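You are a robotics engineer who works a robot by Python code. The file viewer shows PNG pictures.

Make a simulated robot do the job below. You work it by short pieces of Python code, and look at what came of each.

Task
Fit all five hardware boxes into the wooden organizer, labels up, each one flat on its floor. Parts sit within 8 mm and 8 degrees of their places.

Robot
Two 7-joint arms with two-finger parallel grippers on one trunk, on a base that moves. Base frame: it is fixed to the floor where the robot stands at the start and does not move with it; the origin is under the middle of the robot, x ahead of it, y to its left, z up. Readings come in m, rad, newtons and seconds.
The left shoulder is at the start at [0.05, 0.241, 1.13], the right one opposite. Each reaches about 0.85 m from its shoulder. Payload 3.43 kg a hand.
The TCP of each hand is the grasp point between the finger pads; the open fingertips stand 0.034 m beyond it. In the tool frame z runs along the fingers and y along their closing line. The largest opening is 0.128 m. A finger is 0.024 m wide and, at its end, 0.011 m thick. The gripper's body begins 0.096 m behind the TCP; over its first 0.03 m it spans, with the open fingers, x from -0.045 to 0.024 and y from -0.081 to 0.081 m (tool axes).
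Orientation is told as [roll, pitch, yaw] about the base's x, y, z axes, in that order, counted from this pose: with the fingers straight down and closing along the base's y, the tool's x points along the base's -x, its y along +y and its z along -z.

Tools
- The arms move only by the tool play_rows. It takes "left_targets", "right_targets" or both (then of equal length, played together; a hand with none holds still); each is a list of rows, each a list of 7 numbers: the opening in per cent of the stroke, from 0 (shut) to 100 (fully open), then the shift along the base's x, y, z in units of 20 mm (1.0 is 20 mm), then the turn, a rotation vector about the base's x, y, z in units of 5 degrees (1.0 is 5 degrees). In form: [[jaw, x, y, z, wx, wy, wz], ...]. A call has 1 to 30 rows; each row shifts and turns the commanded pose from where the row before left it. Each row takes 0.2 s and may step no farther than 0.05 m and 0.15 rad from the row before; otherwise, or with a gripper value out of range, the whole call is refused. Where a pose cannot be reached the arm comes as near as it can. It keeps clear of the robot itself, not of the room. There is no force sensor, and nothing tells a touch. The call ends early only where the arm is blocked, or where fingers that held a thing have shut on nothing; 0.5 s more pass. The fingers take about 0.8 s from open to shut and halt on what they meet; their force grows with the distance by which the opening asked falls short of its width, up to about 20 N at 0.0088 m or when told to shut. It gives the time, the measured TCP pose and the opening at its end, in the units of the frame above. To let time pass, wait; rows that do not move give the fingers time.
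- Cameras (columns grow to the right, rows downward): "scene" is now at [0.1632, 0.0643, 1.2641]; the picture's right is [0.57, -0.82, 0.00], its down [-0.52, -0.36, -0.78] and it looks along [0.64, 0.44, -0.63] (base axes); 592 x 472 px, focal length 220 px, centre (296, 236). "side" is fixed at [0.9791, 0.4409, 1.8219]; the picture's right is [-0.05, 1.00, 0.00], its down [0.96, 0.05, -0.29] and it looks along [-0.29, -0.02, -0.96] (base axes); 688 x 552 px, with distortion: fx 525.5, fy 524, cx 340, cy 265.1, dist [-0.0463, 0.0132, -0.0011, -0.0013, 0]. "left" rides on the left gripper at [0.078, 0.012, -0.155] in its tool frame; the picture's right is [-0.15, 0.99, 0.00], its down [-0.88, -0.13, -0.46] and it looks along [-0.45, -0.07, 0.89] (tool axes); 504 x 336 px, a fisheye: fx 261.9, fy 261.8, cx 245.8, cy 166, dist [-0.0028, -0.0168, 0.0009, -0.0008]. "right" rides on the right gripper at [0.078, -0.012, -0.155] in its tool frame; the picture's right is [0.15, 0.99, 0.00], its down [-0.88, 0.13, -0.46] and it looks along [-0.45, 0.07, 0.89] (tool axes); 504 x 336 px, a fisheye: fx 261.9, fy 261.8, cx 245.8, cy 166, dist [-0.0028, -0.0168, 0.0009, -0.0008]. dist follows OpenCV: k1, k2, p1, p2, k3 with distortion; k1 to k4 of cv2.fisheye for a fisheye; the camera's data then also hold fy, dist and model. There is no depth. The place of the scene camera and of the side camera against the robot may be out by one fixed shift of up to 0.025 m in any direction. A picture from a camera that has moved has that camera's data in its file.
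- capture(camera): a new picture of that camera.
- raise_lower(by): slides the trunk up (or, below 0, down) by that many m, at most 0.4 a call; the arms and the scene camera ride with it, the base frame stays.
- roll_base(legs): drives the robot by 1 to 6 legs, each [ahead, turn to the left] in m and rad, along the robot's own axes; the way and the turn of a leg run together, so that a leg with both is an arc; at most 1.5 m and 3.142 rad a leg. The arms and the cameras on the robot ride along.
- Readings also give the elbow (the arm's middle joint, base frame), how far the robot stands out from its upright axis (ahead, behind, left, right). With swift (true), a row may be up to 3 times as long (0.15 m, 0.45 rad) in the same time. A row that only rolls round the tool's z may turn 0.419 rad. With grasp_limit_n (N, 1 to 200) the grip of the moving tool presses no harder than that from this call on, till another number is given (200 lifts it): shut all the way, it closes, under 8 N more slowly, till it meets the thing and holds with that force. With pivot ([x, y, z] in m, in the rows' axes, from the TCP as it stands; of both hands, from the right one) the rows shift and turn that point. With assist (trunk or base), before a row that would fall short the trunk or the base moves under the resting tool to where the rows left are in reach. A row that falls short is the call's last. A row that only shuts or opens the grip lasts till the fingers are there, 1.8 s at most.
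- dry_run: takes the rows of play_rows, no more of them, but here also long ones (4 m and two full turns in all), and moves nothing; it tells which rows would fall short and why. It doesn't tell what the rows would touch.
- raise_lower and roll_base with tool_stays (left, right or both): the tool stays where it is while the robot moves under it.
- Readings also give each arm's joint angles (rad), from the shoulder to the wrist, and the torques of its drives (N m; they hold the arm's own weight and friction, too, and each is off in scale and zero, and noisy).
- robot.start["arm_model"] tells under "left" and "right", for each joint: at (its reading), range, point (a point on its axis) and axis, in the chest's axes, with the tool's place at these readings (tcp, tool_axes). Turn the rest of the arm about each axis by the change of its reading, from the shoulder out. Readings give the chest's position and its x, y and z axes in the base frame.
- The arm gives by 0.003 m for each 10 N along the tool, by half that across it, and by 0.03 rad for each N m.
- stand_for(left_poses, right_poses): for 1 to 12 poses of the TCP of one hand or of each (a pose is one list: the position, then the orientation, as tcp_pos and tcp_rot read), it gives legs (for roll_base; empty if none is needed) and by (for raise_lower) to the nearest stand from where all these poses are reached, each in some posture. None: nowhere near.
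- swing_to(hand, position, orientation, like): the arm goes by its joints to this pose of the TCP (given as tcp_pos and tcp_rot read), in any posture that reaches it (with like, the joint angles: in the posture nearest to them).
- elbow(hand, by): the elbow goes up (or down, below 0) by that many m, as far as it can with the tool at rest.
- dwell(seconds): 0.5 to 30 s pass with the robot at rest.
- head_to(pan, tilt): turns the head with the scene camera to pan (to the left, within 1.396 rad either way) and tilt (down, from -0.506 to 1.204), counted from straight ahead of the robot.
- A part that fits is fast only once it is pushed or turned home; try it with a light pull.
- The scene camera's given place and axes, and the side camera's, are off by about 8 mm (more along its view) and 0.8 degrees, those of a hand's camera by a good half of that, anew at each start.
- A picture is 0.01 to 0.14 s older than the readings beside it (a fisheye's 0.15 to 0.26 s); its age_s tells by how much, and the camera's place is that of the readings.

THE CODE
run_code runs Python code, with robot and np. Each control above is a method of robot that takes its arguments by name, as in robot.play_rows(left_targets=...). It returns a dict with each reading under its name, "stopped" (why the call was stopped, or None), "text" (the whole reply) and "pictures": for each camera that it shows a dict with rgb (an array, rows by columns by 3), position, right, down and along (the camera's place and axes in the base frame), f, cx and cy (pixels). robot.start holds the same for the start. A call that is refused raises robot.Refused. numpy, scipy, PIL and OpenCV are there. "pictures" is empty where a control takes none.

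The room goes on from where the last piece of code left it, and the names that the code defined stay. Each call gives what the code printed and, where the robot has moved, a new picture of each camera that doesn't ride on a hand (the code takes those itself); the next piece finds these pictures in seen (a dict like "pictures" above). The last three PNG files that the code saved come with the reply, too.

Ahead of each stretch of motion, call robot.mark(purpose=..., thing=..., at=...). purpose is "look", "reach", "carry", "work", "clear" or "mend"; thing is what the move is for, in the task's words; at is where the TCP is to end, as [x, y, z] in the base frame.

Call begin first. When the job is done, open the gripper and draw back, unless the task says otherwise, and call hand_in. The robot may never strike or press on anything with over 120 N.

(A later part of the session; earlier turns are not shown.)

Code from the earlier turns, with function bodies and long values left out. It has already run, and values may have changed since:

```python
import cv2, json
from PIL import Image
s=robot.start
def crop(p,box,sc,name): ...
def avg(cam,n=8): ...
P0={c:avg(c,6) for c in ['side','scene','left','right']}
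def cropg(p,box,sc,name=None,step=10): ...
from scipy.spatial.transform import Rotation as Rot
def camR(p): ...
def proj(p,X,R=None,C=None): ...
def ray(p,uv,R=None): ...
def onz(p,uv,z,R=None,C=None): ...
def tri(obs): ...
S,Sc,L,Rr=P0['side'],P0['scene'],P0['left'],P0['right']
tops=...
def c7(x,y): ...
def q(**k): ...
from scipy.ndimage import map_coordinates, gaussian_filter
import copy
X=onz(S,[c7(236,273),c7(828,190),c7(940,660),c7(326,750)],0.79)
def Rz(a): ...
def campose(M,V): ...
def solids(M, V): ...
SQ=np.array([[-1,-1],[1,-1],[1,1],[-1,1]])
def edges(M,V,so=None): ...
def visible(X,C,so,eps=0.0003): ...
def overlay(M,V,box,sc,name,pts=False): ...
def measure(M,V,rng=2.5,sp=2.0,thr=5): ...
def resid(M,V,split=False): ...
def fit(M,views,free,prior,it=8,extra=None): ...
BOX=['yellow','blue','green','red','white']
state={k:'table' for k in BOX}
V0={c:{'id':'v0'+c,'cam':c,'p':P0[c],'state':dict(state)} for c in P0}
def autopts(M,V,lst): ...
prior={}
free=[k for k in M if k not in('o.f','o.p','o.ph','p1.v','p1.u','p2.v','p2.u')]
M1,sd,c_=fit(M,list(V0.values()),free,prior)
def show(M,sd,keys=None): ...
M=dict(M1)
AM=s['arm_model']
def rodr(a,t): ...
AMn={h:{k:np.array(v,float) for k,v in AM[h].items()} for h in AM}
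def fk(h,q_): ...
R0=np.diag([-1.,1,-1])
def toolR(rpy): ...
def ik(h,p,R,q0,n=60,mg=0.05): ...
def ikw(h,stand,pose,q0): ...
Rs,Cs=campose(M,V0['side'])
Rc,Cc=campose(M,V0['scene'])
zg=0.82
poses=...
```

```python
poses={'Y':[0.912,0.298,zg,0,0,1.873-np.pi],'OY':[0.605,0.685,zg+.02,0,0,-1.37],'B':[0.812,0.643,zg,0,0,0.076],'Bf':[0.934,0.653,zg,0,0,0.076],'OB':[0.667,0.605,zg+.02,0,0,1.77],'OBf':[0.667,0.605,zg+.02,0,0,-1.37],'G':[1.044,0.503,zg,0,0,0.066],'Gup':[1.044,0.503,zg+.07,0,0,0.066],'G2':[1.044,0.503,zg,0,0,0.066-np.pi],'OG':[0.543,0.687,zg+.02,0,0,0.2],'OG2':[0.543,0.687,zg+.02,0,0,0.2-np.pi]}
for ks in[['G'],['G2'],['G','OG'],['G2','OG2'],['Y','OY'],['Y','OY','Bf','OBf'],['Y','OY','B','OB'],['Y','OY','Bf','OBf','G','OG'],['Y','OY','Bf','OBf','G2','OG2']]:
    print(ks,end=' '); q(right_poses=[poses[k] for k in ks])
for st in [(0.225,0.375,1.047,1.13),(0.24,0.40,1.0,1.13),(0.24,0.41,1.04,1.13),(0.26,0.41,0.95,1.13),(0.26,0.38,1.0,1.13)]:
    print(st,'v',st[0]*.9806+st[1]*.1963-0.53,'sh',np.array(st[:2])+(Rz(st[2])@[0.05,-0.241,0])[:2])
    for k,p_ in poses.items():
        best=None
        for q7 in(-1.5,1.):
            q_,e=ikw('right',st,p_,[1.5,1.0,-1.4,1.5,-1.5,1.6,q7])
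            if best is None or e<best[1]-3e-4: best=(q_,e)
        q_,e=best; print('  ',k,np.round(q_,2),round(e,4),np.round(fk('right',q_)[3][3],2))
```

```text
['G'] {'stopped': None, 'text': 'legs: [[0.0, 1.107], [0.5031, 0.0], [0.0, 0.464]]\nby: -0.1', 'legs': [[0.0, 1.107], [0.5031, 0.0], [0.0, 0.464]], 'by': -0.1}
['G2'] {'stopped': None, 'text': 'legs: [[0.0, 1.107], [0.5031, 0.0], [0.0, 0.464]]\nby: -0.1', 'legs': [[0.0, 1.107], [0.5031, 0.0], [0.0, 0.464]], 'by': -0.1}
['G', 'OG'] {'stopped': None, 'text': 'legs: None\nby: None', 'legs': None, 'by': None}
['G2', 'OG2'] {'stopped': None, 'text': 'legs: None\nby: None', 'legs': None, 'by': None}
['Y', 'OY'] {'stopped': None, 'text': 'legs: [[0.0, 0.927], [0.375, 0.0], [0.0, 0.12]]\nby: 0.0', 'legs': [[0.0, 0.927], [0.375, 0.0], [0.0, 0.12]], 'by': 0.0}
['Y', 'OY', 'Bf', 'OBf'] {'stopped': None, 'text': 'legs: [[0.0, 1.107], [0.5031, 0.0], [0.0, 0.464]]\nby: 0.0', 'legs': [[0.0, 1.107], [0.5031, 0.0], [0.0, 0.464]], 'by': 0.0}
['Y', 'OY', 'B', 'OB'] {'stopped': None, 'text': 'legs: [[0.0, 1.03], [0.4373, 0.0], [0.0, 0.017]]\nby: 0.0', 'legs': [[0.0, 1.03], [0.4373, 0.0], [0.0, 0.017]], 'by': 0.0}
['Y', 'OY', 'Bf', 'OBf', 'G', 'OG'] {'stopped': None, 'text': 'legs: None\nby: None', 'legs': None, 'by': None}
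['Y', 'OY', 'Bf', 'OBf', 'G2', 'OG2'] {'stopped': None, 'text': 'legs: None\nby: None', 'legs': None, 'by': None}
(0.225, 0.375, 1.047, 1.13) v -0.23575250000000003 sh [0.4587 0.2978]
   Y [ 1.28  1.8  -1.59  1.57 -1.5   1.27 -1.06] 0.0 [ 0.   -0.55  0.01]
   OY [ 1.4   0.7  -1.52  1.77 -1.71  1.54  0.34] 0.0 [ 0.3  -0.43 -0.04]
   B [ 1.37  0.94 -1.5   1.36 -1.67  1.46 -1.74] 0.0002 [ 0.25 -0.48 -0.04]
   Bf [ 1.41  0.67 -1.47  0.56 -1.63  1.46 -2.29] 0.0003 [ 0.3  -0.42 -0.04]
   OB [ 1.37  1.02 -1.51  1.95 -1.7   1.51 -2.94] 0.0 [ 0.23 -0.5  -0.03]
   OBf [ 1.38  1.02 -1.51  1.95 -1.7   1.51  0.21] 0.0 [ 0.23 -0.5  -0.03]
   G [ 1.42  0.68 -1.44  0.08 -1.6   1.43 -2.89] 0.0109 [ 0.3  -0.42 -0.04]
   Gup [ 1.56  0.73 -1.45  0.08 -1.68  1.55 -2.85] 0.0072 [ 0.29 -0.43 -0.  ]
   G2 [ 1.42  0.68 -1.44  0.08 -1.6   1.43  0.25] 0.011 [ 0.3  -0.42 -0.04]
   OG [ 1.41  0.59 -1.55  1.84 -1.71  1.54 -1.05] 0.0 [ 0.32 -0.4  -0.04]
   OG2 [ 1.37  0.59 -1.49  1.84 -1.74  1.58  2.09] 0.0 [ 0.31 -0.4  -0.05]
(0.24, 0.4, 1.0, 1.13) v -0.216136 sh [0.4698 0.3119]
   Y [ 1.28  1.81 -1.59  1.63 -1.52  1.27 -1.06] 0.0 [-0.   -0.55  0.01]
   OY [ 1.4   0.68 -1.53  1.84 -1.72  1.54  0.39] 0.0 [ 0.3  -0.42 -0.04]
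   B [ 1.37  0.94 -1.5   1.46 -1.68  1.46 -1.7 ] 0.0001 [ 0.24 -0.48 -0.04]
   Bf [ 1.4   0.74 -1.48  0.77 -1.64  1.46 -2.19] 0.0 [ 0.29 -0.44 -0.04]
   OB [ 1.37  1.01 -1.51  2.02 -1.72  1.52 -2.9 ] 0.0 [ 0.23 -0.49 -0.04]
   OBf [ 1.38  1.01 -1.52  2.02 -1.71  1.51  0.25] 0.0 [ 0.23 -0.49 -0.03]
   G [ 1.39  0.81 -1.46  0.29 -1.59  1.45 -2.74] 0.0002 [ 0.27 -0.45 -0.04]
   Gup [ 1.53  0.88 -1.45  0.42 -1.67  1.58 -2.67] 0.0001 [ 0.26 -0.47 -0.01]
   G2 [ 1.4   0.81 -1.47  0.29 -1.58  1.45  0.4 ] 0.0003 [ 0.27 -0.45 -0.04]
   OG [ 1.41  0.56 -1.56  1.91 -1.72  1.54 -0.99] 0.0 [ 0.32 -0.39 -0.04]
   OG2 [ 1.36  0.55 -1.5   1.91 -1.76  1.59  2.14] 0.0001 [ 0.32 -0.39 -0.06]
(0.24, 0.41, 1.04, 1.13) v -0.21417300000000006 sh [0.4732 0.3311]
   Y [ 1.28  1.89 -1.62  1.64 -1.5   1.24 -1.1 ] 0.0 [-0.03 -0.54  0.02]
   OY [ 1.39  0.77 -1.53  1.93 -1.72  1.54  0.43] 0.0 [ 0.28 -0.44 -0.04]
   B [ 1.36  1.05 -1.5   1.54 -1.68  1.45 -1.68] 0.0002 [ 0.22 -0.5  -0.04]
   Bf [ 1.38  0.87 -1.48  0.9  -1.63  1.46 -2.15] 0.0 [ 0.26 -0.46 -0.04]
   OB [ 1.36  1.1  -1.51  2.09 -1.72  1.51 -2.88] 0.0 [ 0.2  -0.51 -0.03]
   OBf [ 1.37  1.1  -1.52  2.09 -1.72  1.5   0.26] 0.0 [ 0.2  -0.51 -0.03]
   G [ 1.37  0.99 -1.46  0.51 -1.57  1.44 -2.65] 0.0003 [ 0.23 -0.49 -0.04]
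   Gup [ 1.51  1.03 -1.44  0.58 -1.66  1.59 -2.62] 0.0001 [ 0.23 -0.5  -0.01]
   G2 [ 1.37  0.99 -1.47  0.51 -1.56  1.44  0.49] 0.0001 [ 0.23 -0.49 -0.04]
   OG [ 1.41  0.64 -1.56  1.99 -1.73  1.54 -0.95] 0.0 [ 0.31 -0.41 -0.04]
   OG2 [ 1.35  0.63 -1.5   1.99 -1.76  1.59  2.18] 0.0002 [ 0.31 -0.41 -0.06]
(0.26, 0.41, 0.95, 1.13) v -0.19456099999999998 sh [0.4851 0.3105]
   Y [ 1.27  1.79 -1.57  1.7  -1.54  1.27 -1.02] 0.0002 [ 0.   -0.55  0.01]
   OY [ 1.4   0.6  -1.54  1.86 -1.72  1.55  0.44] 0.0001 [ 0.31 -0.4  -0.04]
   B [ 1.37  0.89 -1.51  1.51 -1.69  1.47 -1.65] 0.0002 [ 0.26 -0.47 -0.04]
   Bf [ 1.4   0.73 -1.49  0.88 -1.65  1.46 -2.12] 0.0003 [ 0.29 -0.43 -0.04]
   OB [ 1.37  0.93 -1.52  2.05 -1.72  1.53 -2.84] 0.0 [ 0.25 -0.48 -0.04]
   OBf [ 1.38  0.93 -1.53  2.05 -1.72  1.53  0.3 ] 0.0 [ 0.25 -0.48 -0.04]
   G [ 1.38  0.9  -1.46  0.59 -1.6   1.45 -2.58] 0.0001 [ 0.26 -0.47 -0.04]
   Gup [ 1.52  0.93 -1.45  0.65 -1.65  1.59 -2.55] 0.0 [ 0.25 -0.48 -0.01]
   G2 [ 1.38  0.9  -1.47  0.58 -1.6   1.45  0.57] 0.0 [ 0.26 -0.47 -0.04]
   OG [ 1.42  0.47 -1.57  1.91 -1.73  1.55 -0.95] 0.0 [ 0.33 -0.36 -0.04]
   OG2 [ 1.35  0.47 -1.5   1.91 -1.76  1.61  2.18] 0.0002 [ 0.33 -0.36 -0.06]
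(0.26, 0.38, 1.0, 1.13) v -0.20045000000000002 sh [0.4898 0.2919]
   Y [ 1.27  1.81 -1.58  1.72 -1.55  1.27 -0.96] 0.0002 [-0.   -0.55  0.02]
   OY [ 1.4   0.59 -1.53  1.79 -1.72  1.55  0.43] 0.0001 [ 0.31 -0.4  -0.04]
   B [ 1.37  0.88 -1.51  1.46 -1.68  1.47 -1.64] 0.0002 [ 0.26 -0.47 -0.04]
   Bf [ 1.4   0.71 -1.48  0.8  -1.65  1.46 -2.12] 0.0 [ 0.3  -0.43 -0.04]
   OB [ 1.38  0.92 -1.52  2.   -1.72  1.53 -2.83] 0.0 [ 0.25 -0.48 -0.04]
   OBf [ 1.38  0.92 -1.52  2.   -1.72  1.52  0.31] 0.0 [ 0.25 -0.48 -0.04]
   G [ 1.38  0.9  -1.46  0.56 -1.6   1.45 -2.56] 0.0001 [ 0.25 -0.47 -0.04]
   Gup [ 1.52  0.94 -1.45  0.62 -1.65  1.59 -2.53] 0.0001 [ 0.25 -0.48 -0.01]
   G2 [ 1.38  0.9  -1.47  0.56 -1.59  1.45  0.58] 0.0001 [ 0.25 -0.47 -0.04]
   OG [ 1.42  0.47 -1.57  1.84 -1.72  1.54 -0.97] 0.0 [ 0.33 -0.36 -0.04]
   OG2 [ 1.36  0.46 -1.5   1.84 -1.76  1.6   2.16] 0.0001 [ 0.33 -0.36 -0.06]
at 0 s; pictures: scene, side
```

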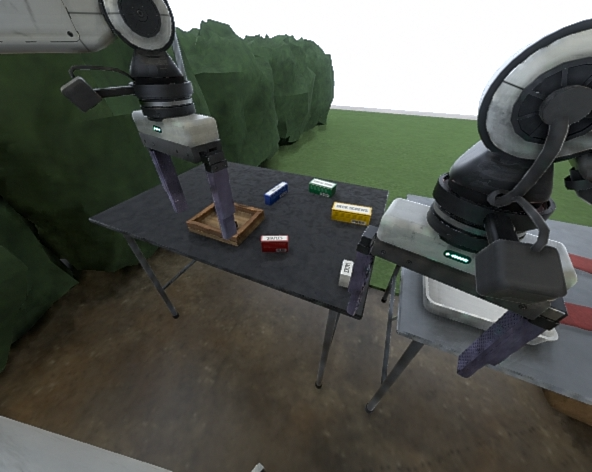

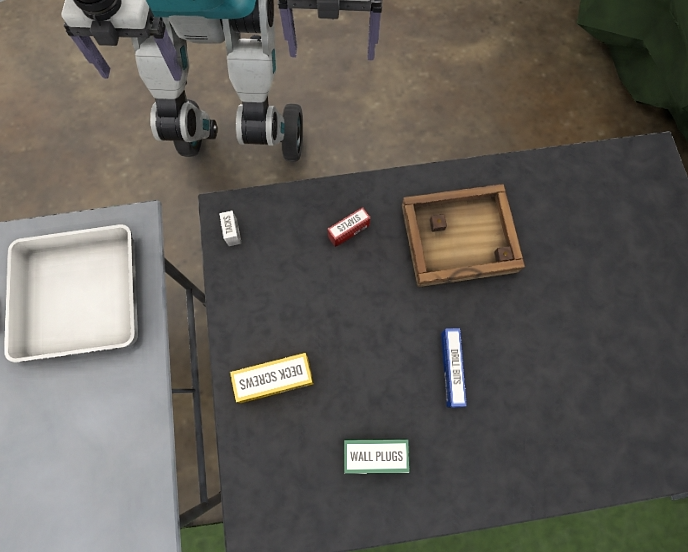

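```python
def cp(V,M_=None):
    R,C=campose(M_ or M,V); p=dict(V['p']); p['position']=C; p['right'],p['down'],p['along']=R.T; return p
S_,L_,R_=cp(V0['side']),cp(V0['left']),cp(V0['right'])
print('knee hub R',tri([(S_,(190.5,122)),(L_,(97.5,35))]))
print('knee hub L',tri([(S_,(273,124)),(L_,(167,12))]))
print('thigh line R outer',tri([(S_,(135,55)),(L_,(32,29))]))
print('thigh line R inner',tri([(S_,(179,56)),(L_,(60,5))]))
print('thigh low line R outer',tri([(S_,(148,88)),(L_,(56,39.5))]))
for z in[0.7,0.75,0.8,0.85]: print(z,onz(S_,[(160,16),(245,18),(228,32),(272,25)],z)[:,:2].ravel())
def arcs(legs,x=0,y=0,a=0):
    for d,t in legs:
        c=d*np.sinc(t/2/np.pi); x+=c*np.cos(a+t/2); y+=c*np.sin(a+t/2); a+=t
    return np.array([x,y,a])
print(arcs([[0.04,1.08],[0.44,0]]),arcs([[0.06,1.10],[0.42,0]]))
```

```text
knee hub R (array([ 0.1213, -0.0827,  0.396 ]), [array([0., 0.]), array([-0., -0.])])
knee hub L (array([0.1212, 0.1767, 0.4018]), [array([0.3, 0.1]), array([-0.3,  0. ])])
thigh line R outer (array([ 0.0496, -0.1859,  0.6151]), [array([0.1, 0.2]), array([-0.2, -0. ])])
thigh line R inner (array([ 0.0209, -0.0789,  0.5861]), [array([-1.1, -1.4]), array([1.3, 0.4])])
thigh low line R outer (array([ 0.098 , -0.1698,  0.5278]), [array([1.2, 1.2]), array([-1.2, -0.2])])
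0.7 [-0.0105 -0.0967 -0.0117  0.1294  0.0347  0.0901  0.0081  0.2024]
0.75 [ 0.0338 -0.0725  0.0327  0.1435  0.077   0.1059  0.0515  0.2133]
0.8 [ 0.0781 -0.0484  0.077   0.1576  0.1193  0.1217  0.095   0.2241]
0.85 [ 0.1224 -0.0242  0.1214  0.1717  0.1615  0.1376  0.1385  0.2349]
[0.24   0.4076 1.08  ] [0.2391 0.4041 1.1   ]
at 0 s; pictures: none, as the robot has not moved
```

```python
legs=[[0.04,0.97],[0.425,0.23]]; e_=arcs(legs); print(e_)
at=np.r_[e_[:2],0]+Rz(e_[2])@[0.372,0.027,1.014]
robot.mark(purpose='reach',thing='deck screws box',at=at.tolist())
r=robot.roll_base(legs=legs); print(r['text'])
r=robot.head_to(pan=-0.85,tilt=0.9); print(r['text'])
last=r
```

```text
[0.232  0.3929 1.2   ]
time_s: 5.3
left_tcp_pos: [0.0164, 0.866, 1.0638]
left_tcp_rot: [0.0, 0.0, 1.175]
left_width: 0.1279
left_joint angles: [-0.033, 2.059, 0.297, 1.96, 2.117, -1.602, 0.48]
left_joint torques: [5.97, 7.71, 8.21, -3.34, 0.01, 0.02, -0.08]
left_elbow: [-0.2027, 0.6604, 1.2796]
right_tcp_pos: [0.3605, 0.7472, 1.0142]
right_tcp_rot: [0.0, 0.0, 1.177]
right_width: 0.128
right_joint angles: [1.656, 0.126, -1.278, 1.688, -1.447, 1.861, -1.548]
right_joint torques: [9.42, 1.38, 4.46, -0.27, 0.2, 0.05, -0.04]
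right_elbow: [0.619, 0.6239, 1.1626]
trunk travel left (down, up): [-0.301, 0.1]
robot x, y, heading: [0.2446, 0.3958, 1.174]
stands out: [0.423, 0.28, 0.585, 0.315]
chest position: [0.2403, 0.3952, 1.1305]
chest axes: [[0.3858, 0.9226, -0.0003], [-0.9226, 0.3858, -0.0001], [0.0001, 0.0003, 1.0]]
head pan, tilt: [0.604, 0.682]
time_s: 7.3
left_tcp_pos: [0.0165, 0.8662, 1.0639]
left_tcp_rot: [0.0, 0.0, 1.175]
left_width: 0.1279
left_joint angles: [-0.033, 2.059, 0.297, 1.96, 2.117, -1.602, 0.48]
left_joint torques: [5.97, 7.86, 8.39, -3.44, 0.01, -0.04, -0.04]
left_elbow: [-0.2027, 0.6604, 1.2796]
right_tcp_pos: [0.3607, 0.7475, 1.0144]
right_tcp_rot: [0.0, 0.0, 1.177]
right_width: 0.128
right_joint angles: [1.656, 0.126, -1.278, 1.688, -1.447, 1.861, -1.548]
right_joint torques: [9.31, 0.82, 4.47, -0.22, 0.18, 0.08, 0.0]
right_elbow: [0.621, 0.6275, 1.1621]
trunk travel left (down, up): [-0.301, 0.1]
robot x, y, heading: [0.2448, 0.3962, 1.174]
stands out: [0.423, 0.28, 0.585, 0.316]
chest position: [0.2404, 0.3954, 1.1305]
chest axes: [[0.3857, 0.9226, 0.0], [-0.9226, 0.3857, 0.0], [0.0, 0.0, 1.0]]
head pan, tilt: [-0.848, 0.899]
at 7 s; pictures: scene, side
```

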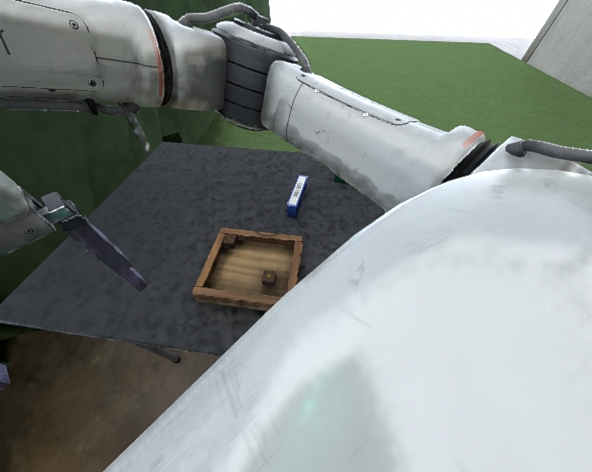

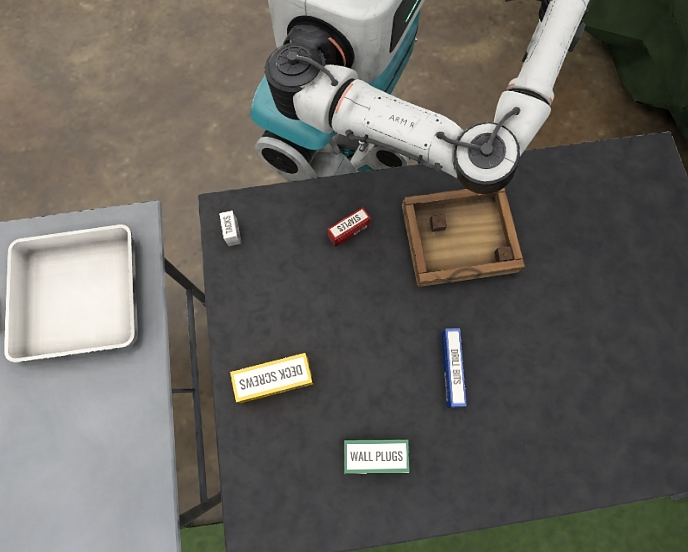

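```python
views=list(V0.values()); vc=[0]
def view(cam,n=4):
    p=avg(cam,n); vc[0]+=1
    V={'id':f'v{vc[0]}','cam':cam,'p':p,'state':dict(state)}
    if cam in('left','right'):
        V['tcp']=np.array(last[cam+'_tcp_pos']); V['R']=toolR(last[cam+'_tcp_rot']); V['width']=last[cam+'_width']
        print(V['id'],'mount',V['R'].T@(p['position']-V['tcp']),Rot.from_matrix(V['R'].T@camR(p)).as_rotvec())
    return V
for c in('left','right'):
    V=V0[c]; V['tcp']=np.array(s[c+'_tcp_pos']); V['R']=toolR(s[c+'_tcp_rot']); V['width']=0.128
    print(c,V['R'].T@(V['p']['position']-V['tcp']),Rot.from_matrix(V['R'].T@camR(V['p'])).as_rotvec())
V1r=view('right'); V1l=view('left'); V1c=view('scene')
print(robot.capture(camera='right')['text'])
overlay(M,V1r,(0,0,504,336),2,'a.png'); overlay(M,V1c,(180,165,330,320),6,'b.png'); overlay(M,V1l,(0,0,504,336),2,'c.png');
```

```text
left [ 0.078   0.0123 -0.1552] [-0.3468 -0.405   1.6821]
right [ 0.0789 -0.0125 -0.1563] [-0.3899 -0.3394  1.395 ]
v1 mount [ 0.0773 -0.012  -0.1558] [-0.3896 -0.3366  1.3969]
v2 mount [ 0.0785  0.0107 -0.1549] [-0.3492 -0.4057  1.6823]
taken
at 7 s; pictures: a.png, b.png, c.png
```

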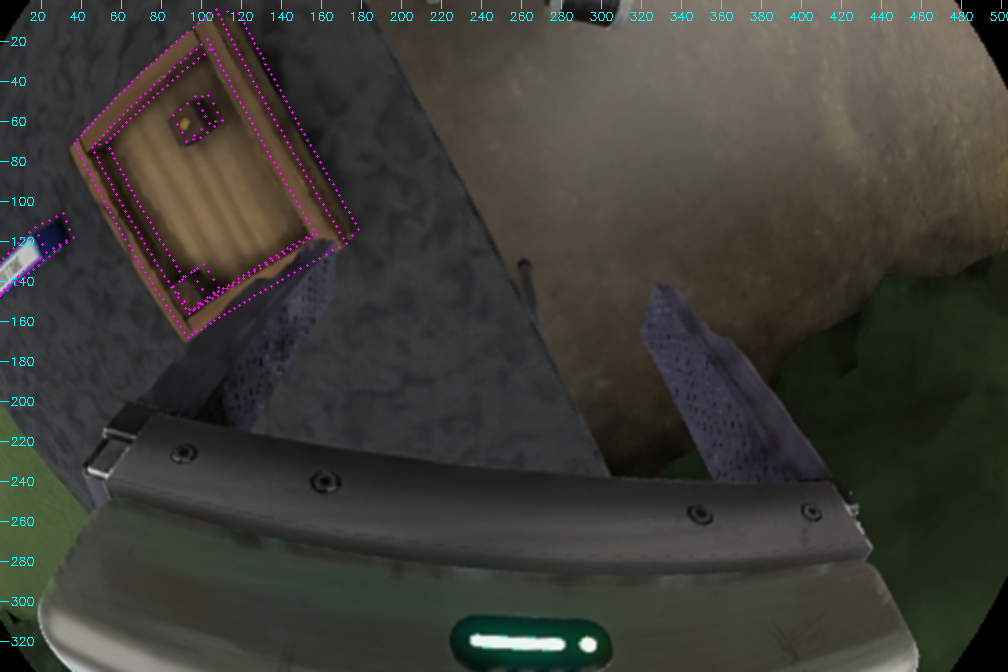

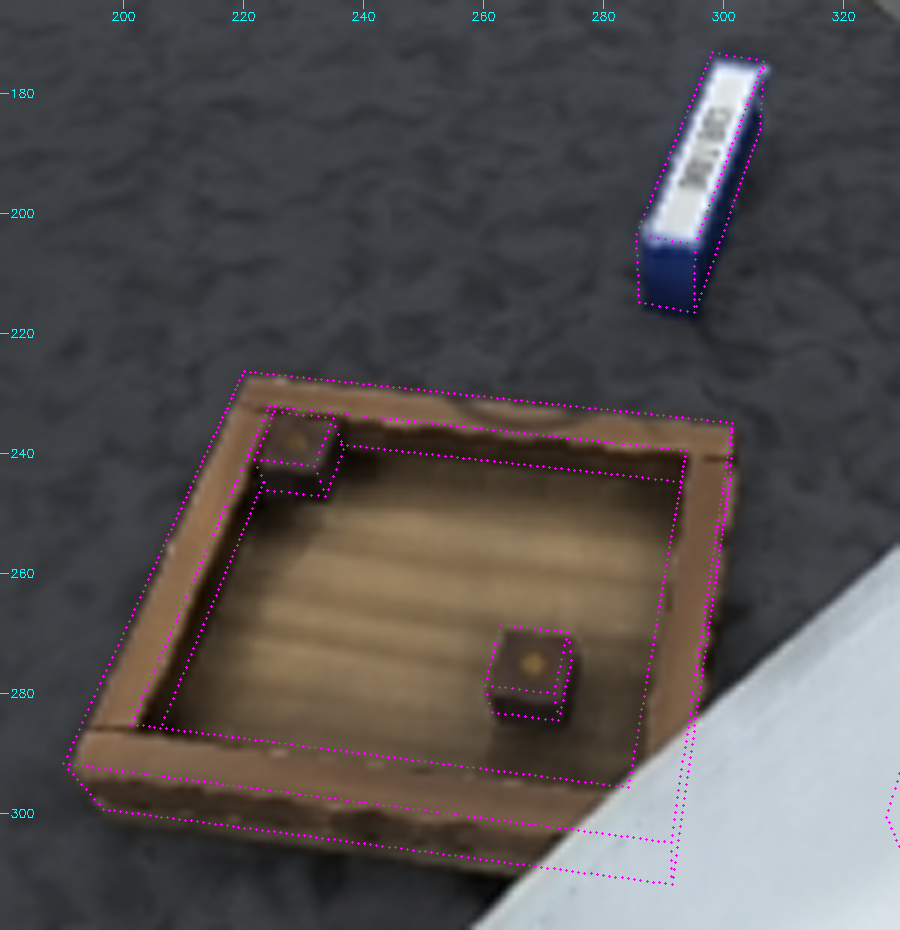

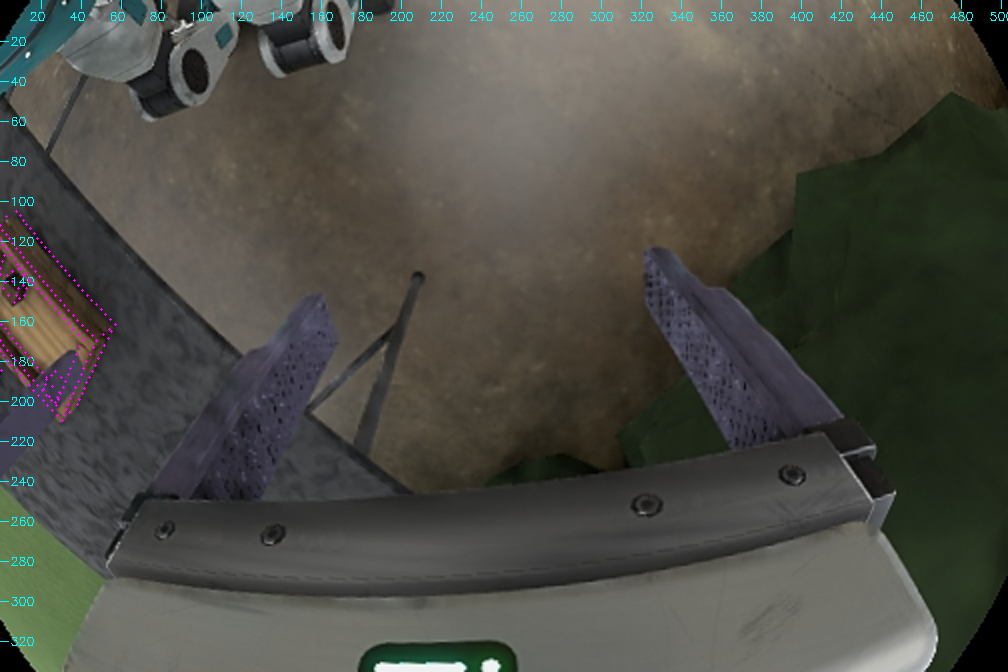

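```python
from scipy.interpolate import CubicSpline, BSpline
cmd={'p':np.array(last['right_tcp_pos']),'r':np.array([0,0,1.176]),'j':100.}
def plan(wps,vmax=0.042,wmax=0.145,nmin=2,ease=True,start=None):
    # wps: list of (pos, rpy or yaw, jaw); corners are rounded (quadratic B-spline)
    c=start or cmd
    W=[np.r_[c['p'],c['r'],c['j']]]+[np.r_[p,(r if np.ndim(r) else [0,0,r]),j] for p,r,j in wps]; W=np.array(W)
    n=len(W); k=min(2,n-1); t=np.r_[[0]*k,np.linspace(0,1,n-k+1),[1]*k]; D=BSpline(t,W,k)(np.linspace(0,1,600))
    d=np.diff(D,axis=0); cost=np.r_[0,np.cumsum(np.maximum(np.linalg.norm(d[:,:3],axis=1)/vmax,np.linalg.norm(d[:,3:6],axis=1)/wmax)+1e-9)]
    N=nmin
    while True:
        i=np.arange(N); w=np.minimum(1,np.minimum((i+1)/2.2,(N-i)/2.8)) if ease else np.ones(N)
        if w.sum()>=cost[-1]: break
        N+=1
    u=np.r_[0,np.cumsum(w)]/w.sum()*cost[-1]; Q=np.array([np.interp(u,cost,D[:,i]) for i in range(7)]).T
    rows=[]
    for a,b in zip(Q[:-1],Q[1:]):
        rv=(Rot.from_euler('xyz',b[3:6])*Rot.from_euler('xyz',a[3:6]).inv()).as_rotvec()
        rows.append([float(np.clip(b[6],0,100))]+((b[:3]-a[:3])/0.02).tolist()+(np.degrees(rv)/5).tolist())
    return rows,{'p':W[-1,:3],'r':W[-1,3:6],'j':W[-1,6]},Q
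log=[]
def go(wps,**k):
    global last,cmd
    kw={a:k.pop(a) for a in list(k) if a in('grasp_limit_n',)}
    rows,new,Q=plan(wps,**k)
    r=robot.play_rows(right_targets=rows,**kw); last=r; cmd=new; log.append((copy.deepcopy(cmd),r))
    print(len(rows),'rows; stopped:',r['stopped'],'| t',r['time_s'],'pos',r['right_tcp_pos'],'rot',r['right_tcp_rot'],'w',r['right_width'])
    print('  err',(r['right_tcp_pos']-cmd['p'])*1000,(Rot.from_euler('xyz',r['right_tcp_rot'])*Rot.from_euler('xyz',cmd['r']).inv()).as_rotvec(),'q',r['right_joint angles'],'tau',r['right_joint torques'],'chest',r['chest position'])
    return r
def dry(wps,**k):
    rows,new,Q=plan(wps,**k); print(len(rows),robot.dry_run(right_targets=rows)['text'])
dry([([0.72,0.68,0.94],0.05,85),([0.912,0.298,0.88],-1.27,70)])
w1=[([0.48,0.725,0.985],0.75,100),([0.595,0.665,0.95],0.3,100)]
dry(w1)
```

```text
20 every row is in reach
8 every row is in reach
at 7 s; pictures: scene, side
```

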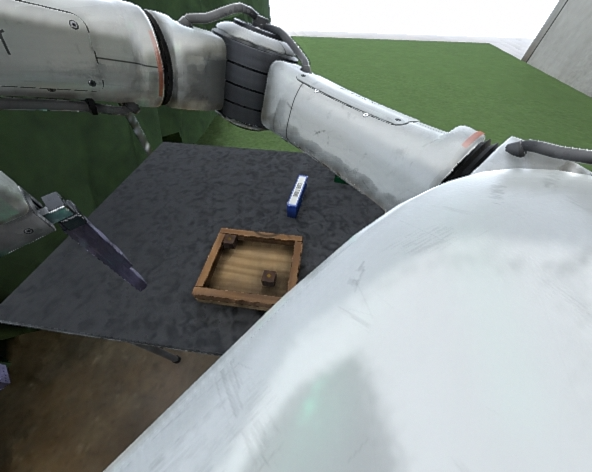

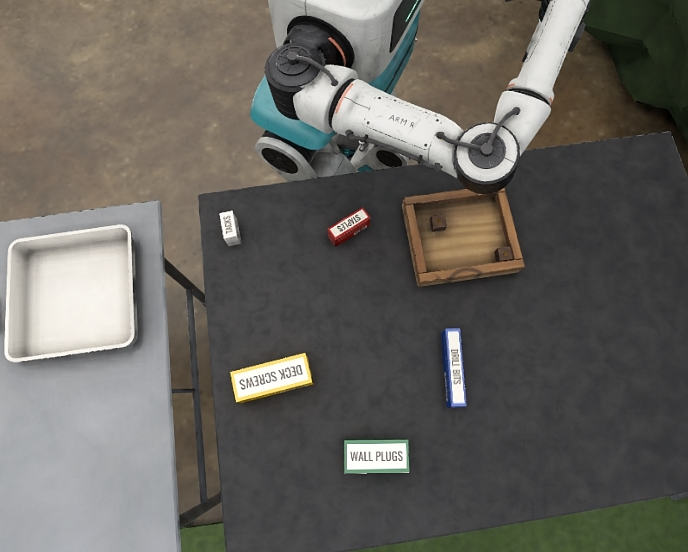

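```python
robot.mark(purpose='reach',thing='deck screws box',at=[0.912,0.298,0.82])
go([([0.47,0.725,0.97],0.75,100),([0.575,0.67,0.93],0.3,100)])
V2r=view('right'); V2s=view('side')
overlay(M,V2r,(0,0,504,336),2,'a.png'); cropg(V2r['p'],(140,20,360,210),5,'b.png');
```

```text
8 rows; stopped: None | t 9.5 pos [0.5743, 0.6724, 0.9283] rot [-0.002, -0.002, 0.297] w 0.128
  err [-0.7  2.4 -1.7] [-0.0013 -0.0025 -0.003 ] q [1.593, 0.901, -1.478, 2.1, -1.503, 1.662, -1.061] tau [8.28, 0.18, 3.98, -0.19, 0.27, 0.2, 0.04] chest [0.2403, 0.3955, 1.1305]
v4 mount [ 0.0776 -0.0116 -0.1563] [-0.3886 -0.3356  1.3952]
at 9 s; pictures: scene, side, a.png, b.png
```

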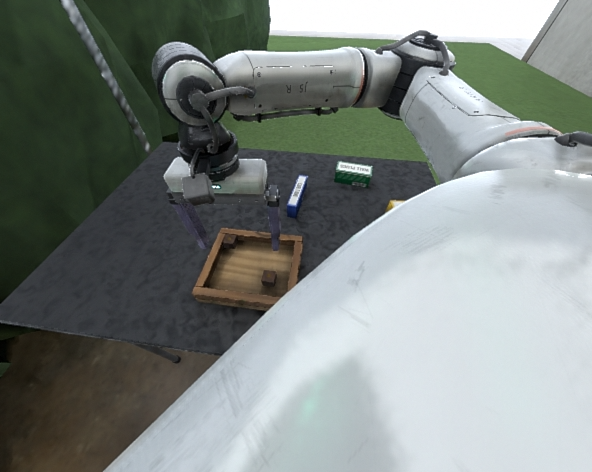

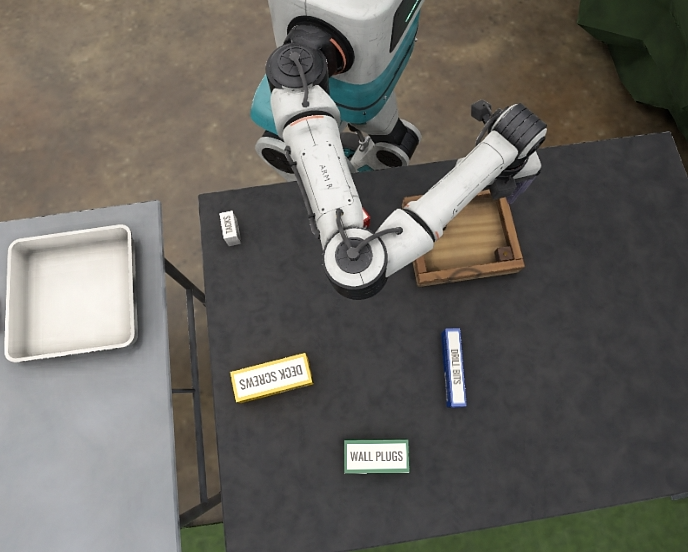

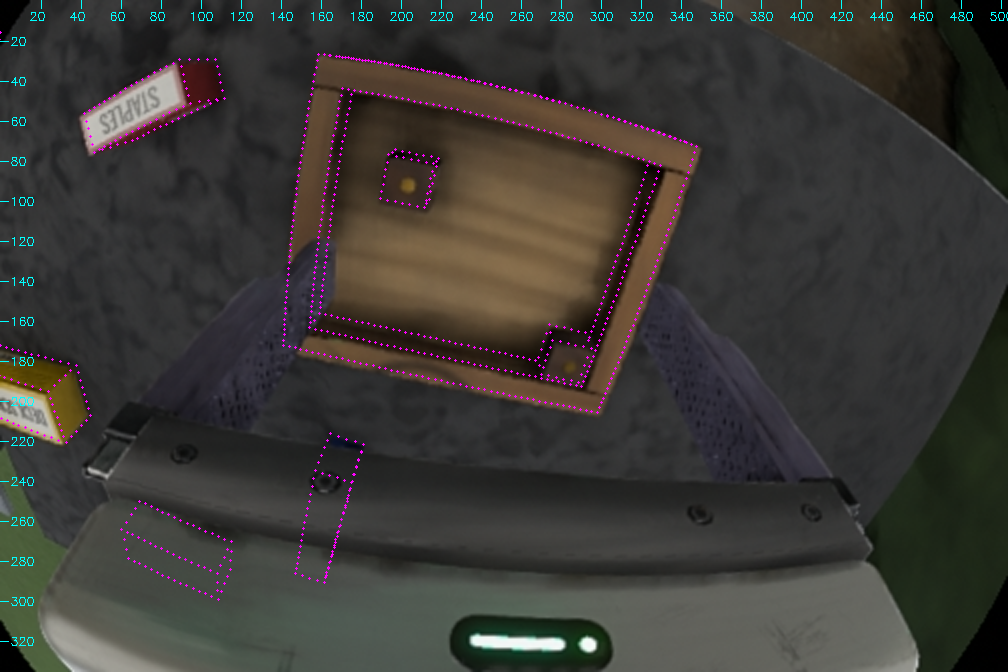

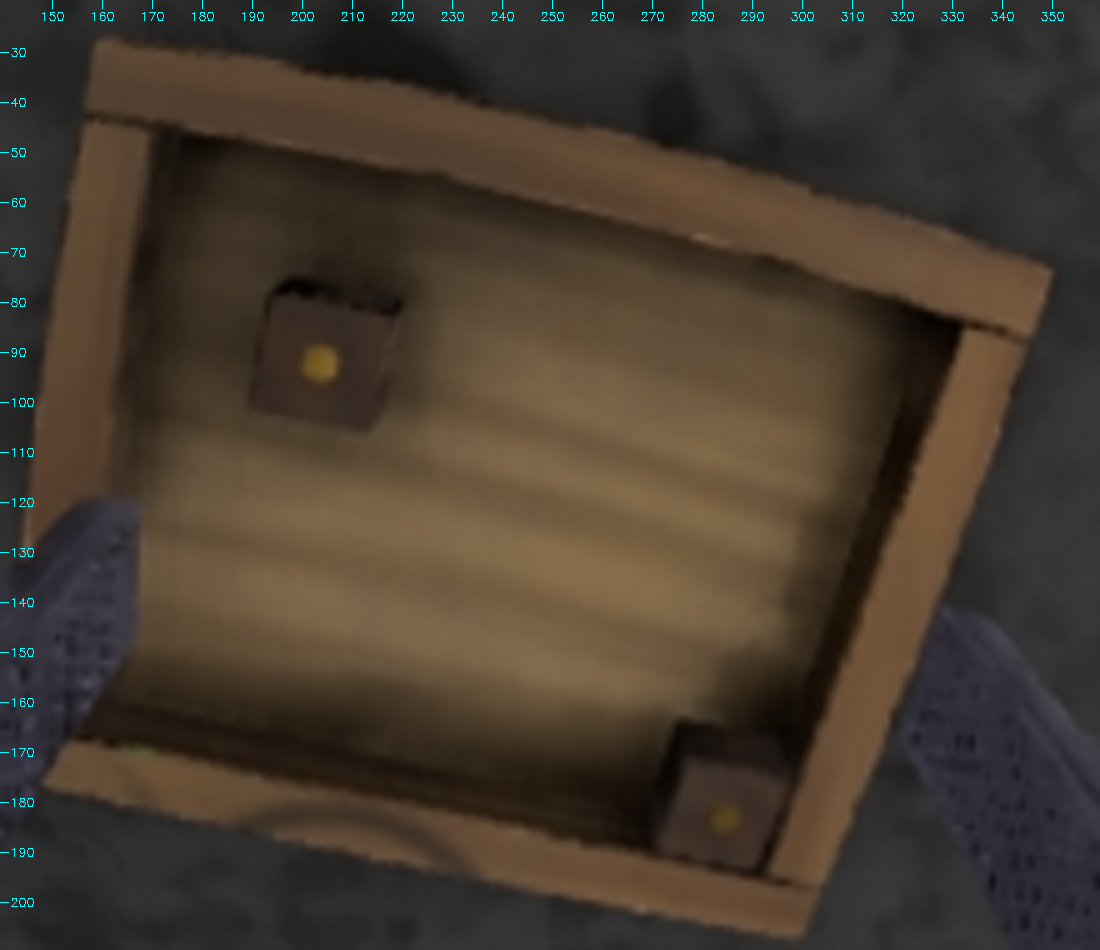

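```python
go([([0.80,0.55,0.92],-0.5,85),([0.911,0.298,0.875],-1.27,70)])
V3r=view('right'); V3s=view('side')
overlay(M,V3r,(0,0,504,336),2,'a.png'); cropg(V3r['p'],(140,20,360,250),4,'b.png');
```

```text
14 rows; stopped: None | t 12.6 pos [0.9109, 0.2983, 0.8743] rot [-0.001, 0.005, -1.267] w 0.0901
  err [-0.1  0.3 -0.7] [0.0045 0.0024 0.003 ] q [1.52, 2.124, -1.613, 1.707, -1.553, 1.484, -1.119] tau [-1.14, 1.68, 4.68, 0.52, 0.12, -0.02, 0.03] chest [0.2405, 0.3953, 1.1306]
v6 mount [ 0.0776 -0.0115 -0.1546] [-0.3893 -0.3399  1.3946]
at 13 s; pictures: scene, side, a.png, b.png
```

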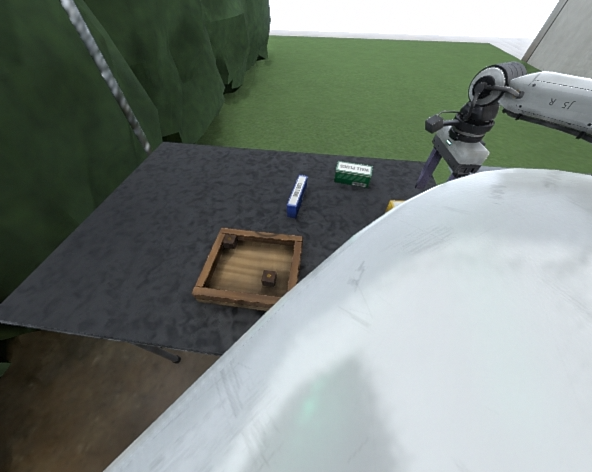

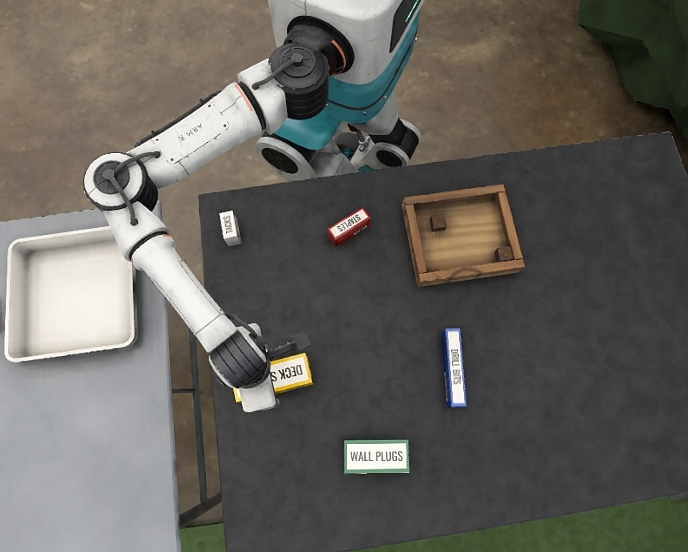

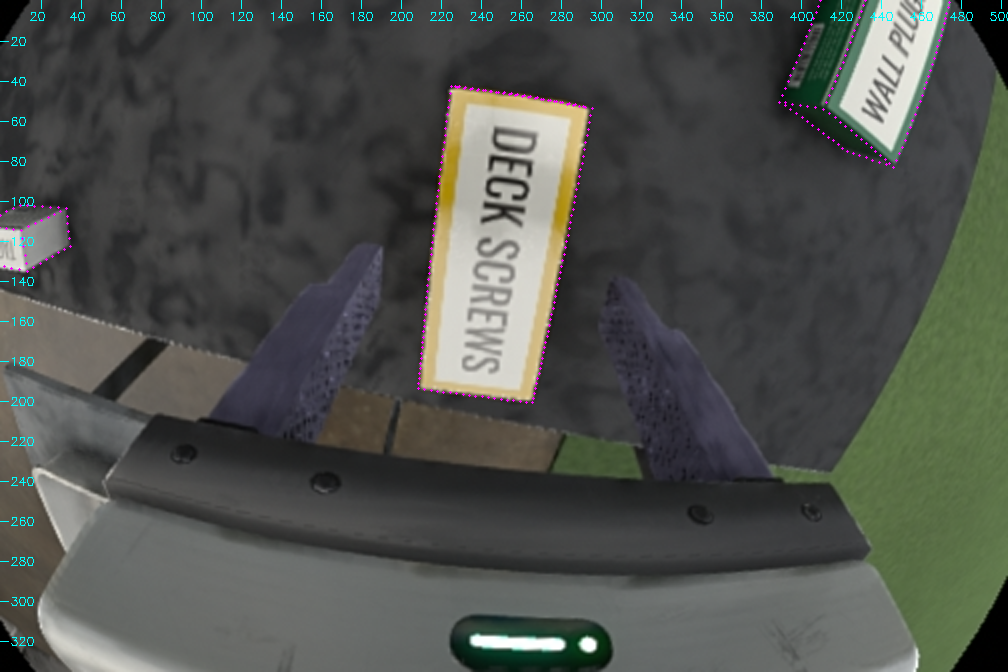

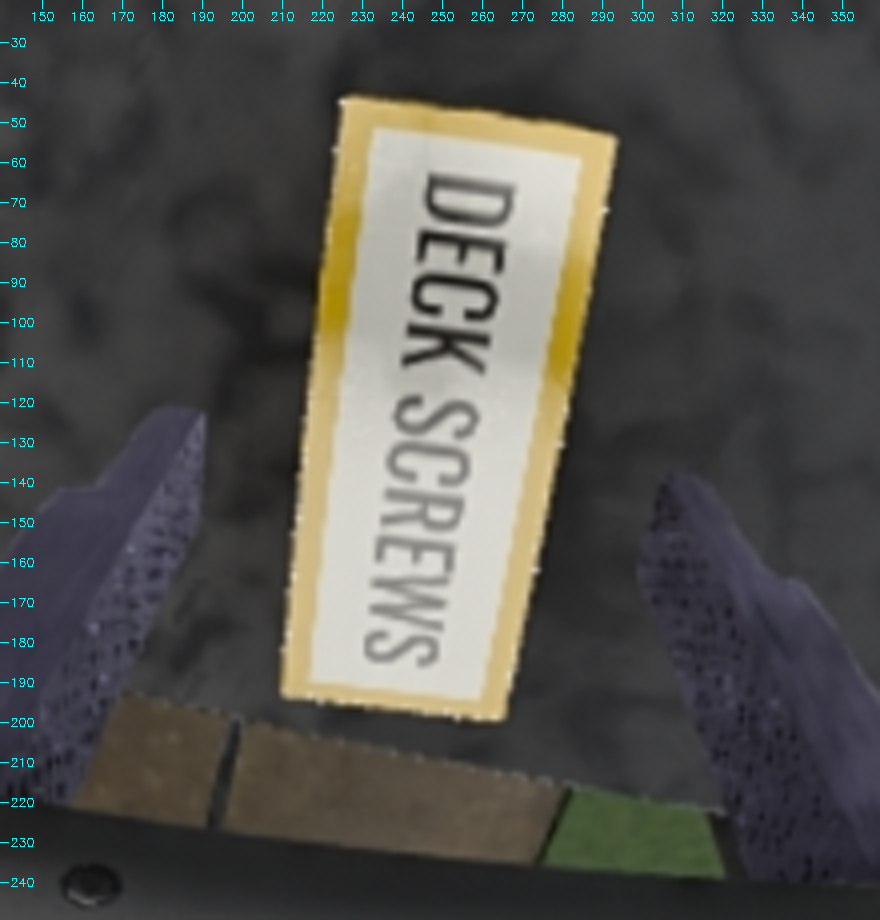

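```python
MT=np.array([0.078,-0.012,-0.1555]); MR=Rot.from_rotvec([-0.3893,-0.3379,1.3954]).as_matrix()
def toolproj(M,X):
    d=np.array([M[f'right.{i}'] for i in range(6)])
    return proj(V3r['p'],X,MR@Rot.from_rotvec(d[3:]).as_matrix(),MT+MR@d[:3])
def bright(p,g=0.6): return (255*(p['f32']/255)**g).astype(np.uint8)
def fingerov(M,V,box,sc):
    c=cropg(bright(V['p']),box,sc,None,10); w=V['width']/2
    for sg in(-1,1):
        for a,b in[((.012,w,.034),(-.012,w,.034)),((.012,w,.034),(.012,w,-.06)),((-.012,w,.034),(-.012,w,-.06)),((.012,w,.034),(.012,w+.011,.034))]:
            X=np.linspace(a,b,25)*[1,sg,1]
            for q_ in (toolproj(M,X)+.5-box[:2])*sc: cv2.circle(c,(int(q_[0]),int(q_[1])),1,(0,255,0),-1)
    return c
Image.fromarray(fingerov(M,V0['right'],(100,100,400,250),5)).save('a.png'); Image.fromarray(fingerov(M,V3r,(130,100,370,250),6)).save('b.png')
```

```text
at 13 s; pictures: a.png, b.png
```

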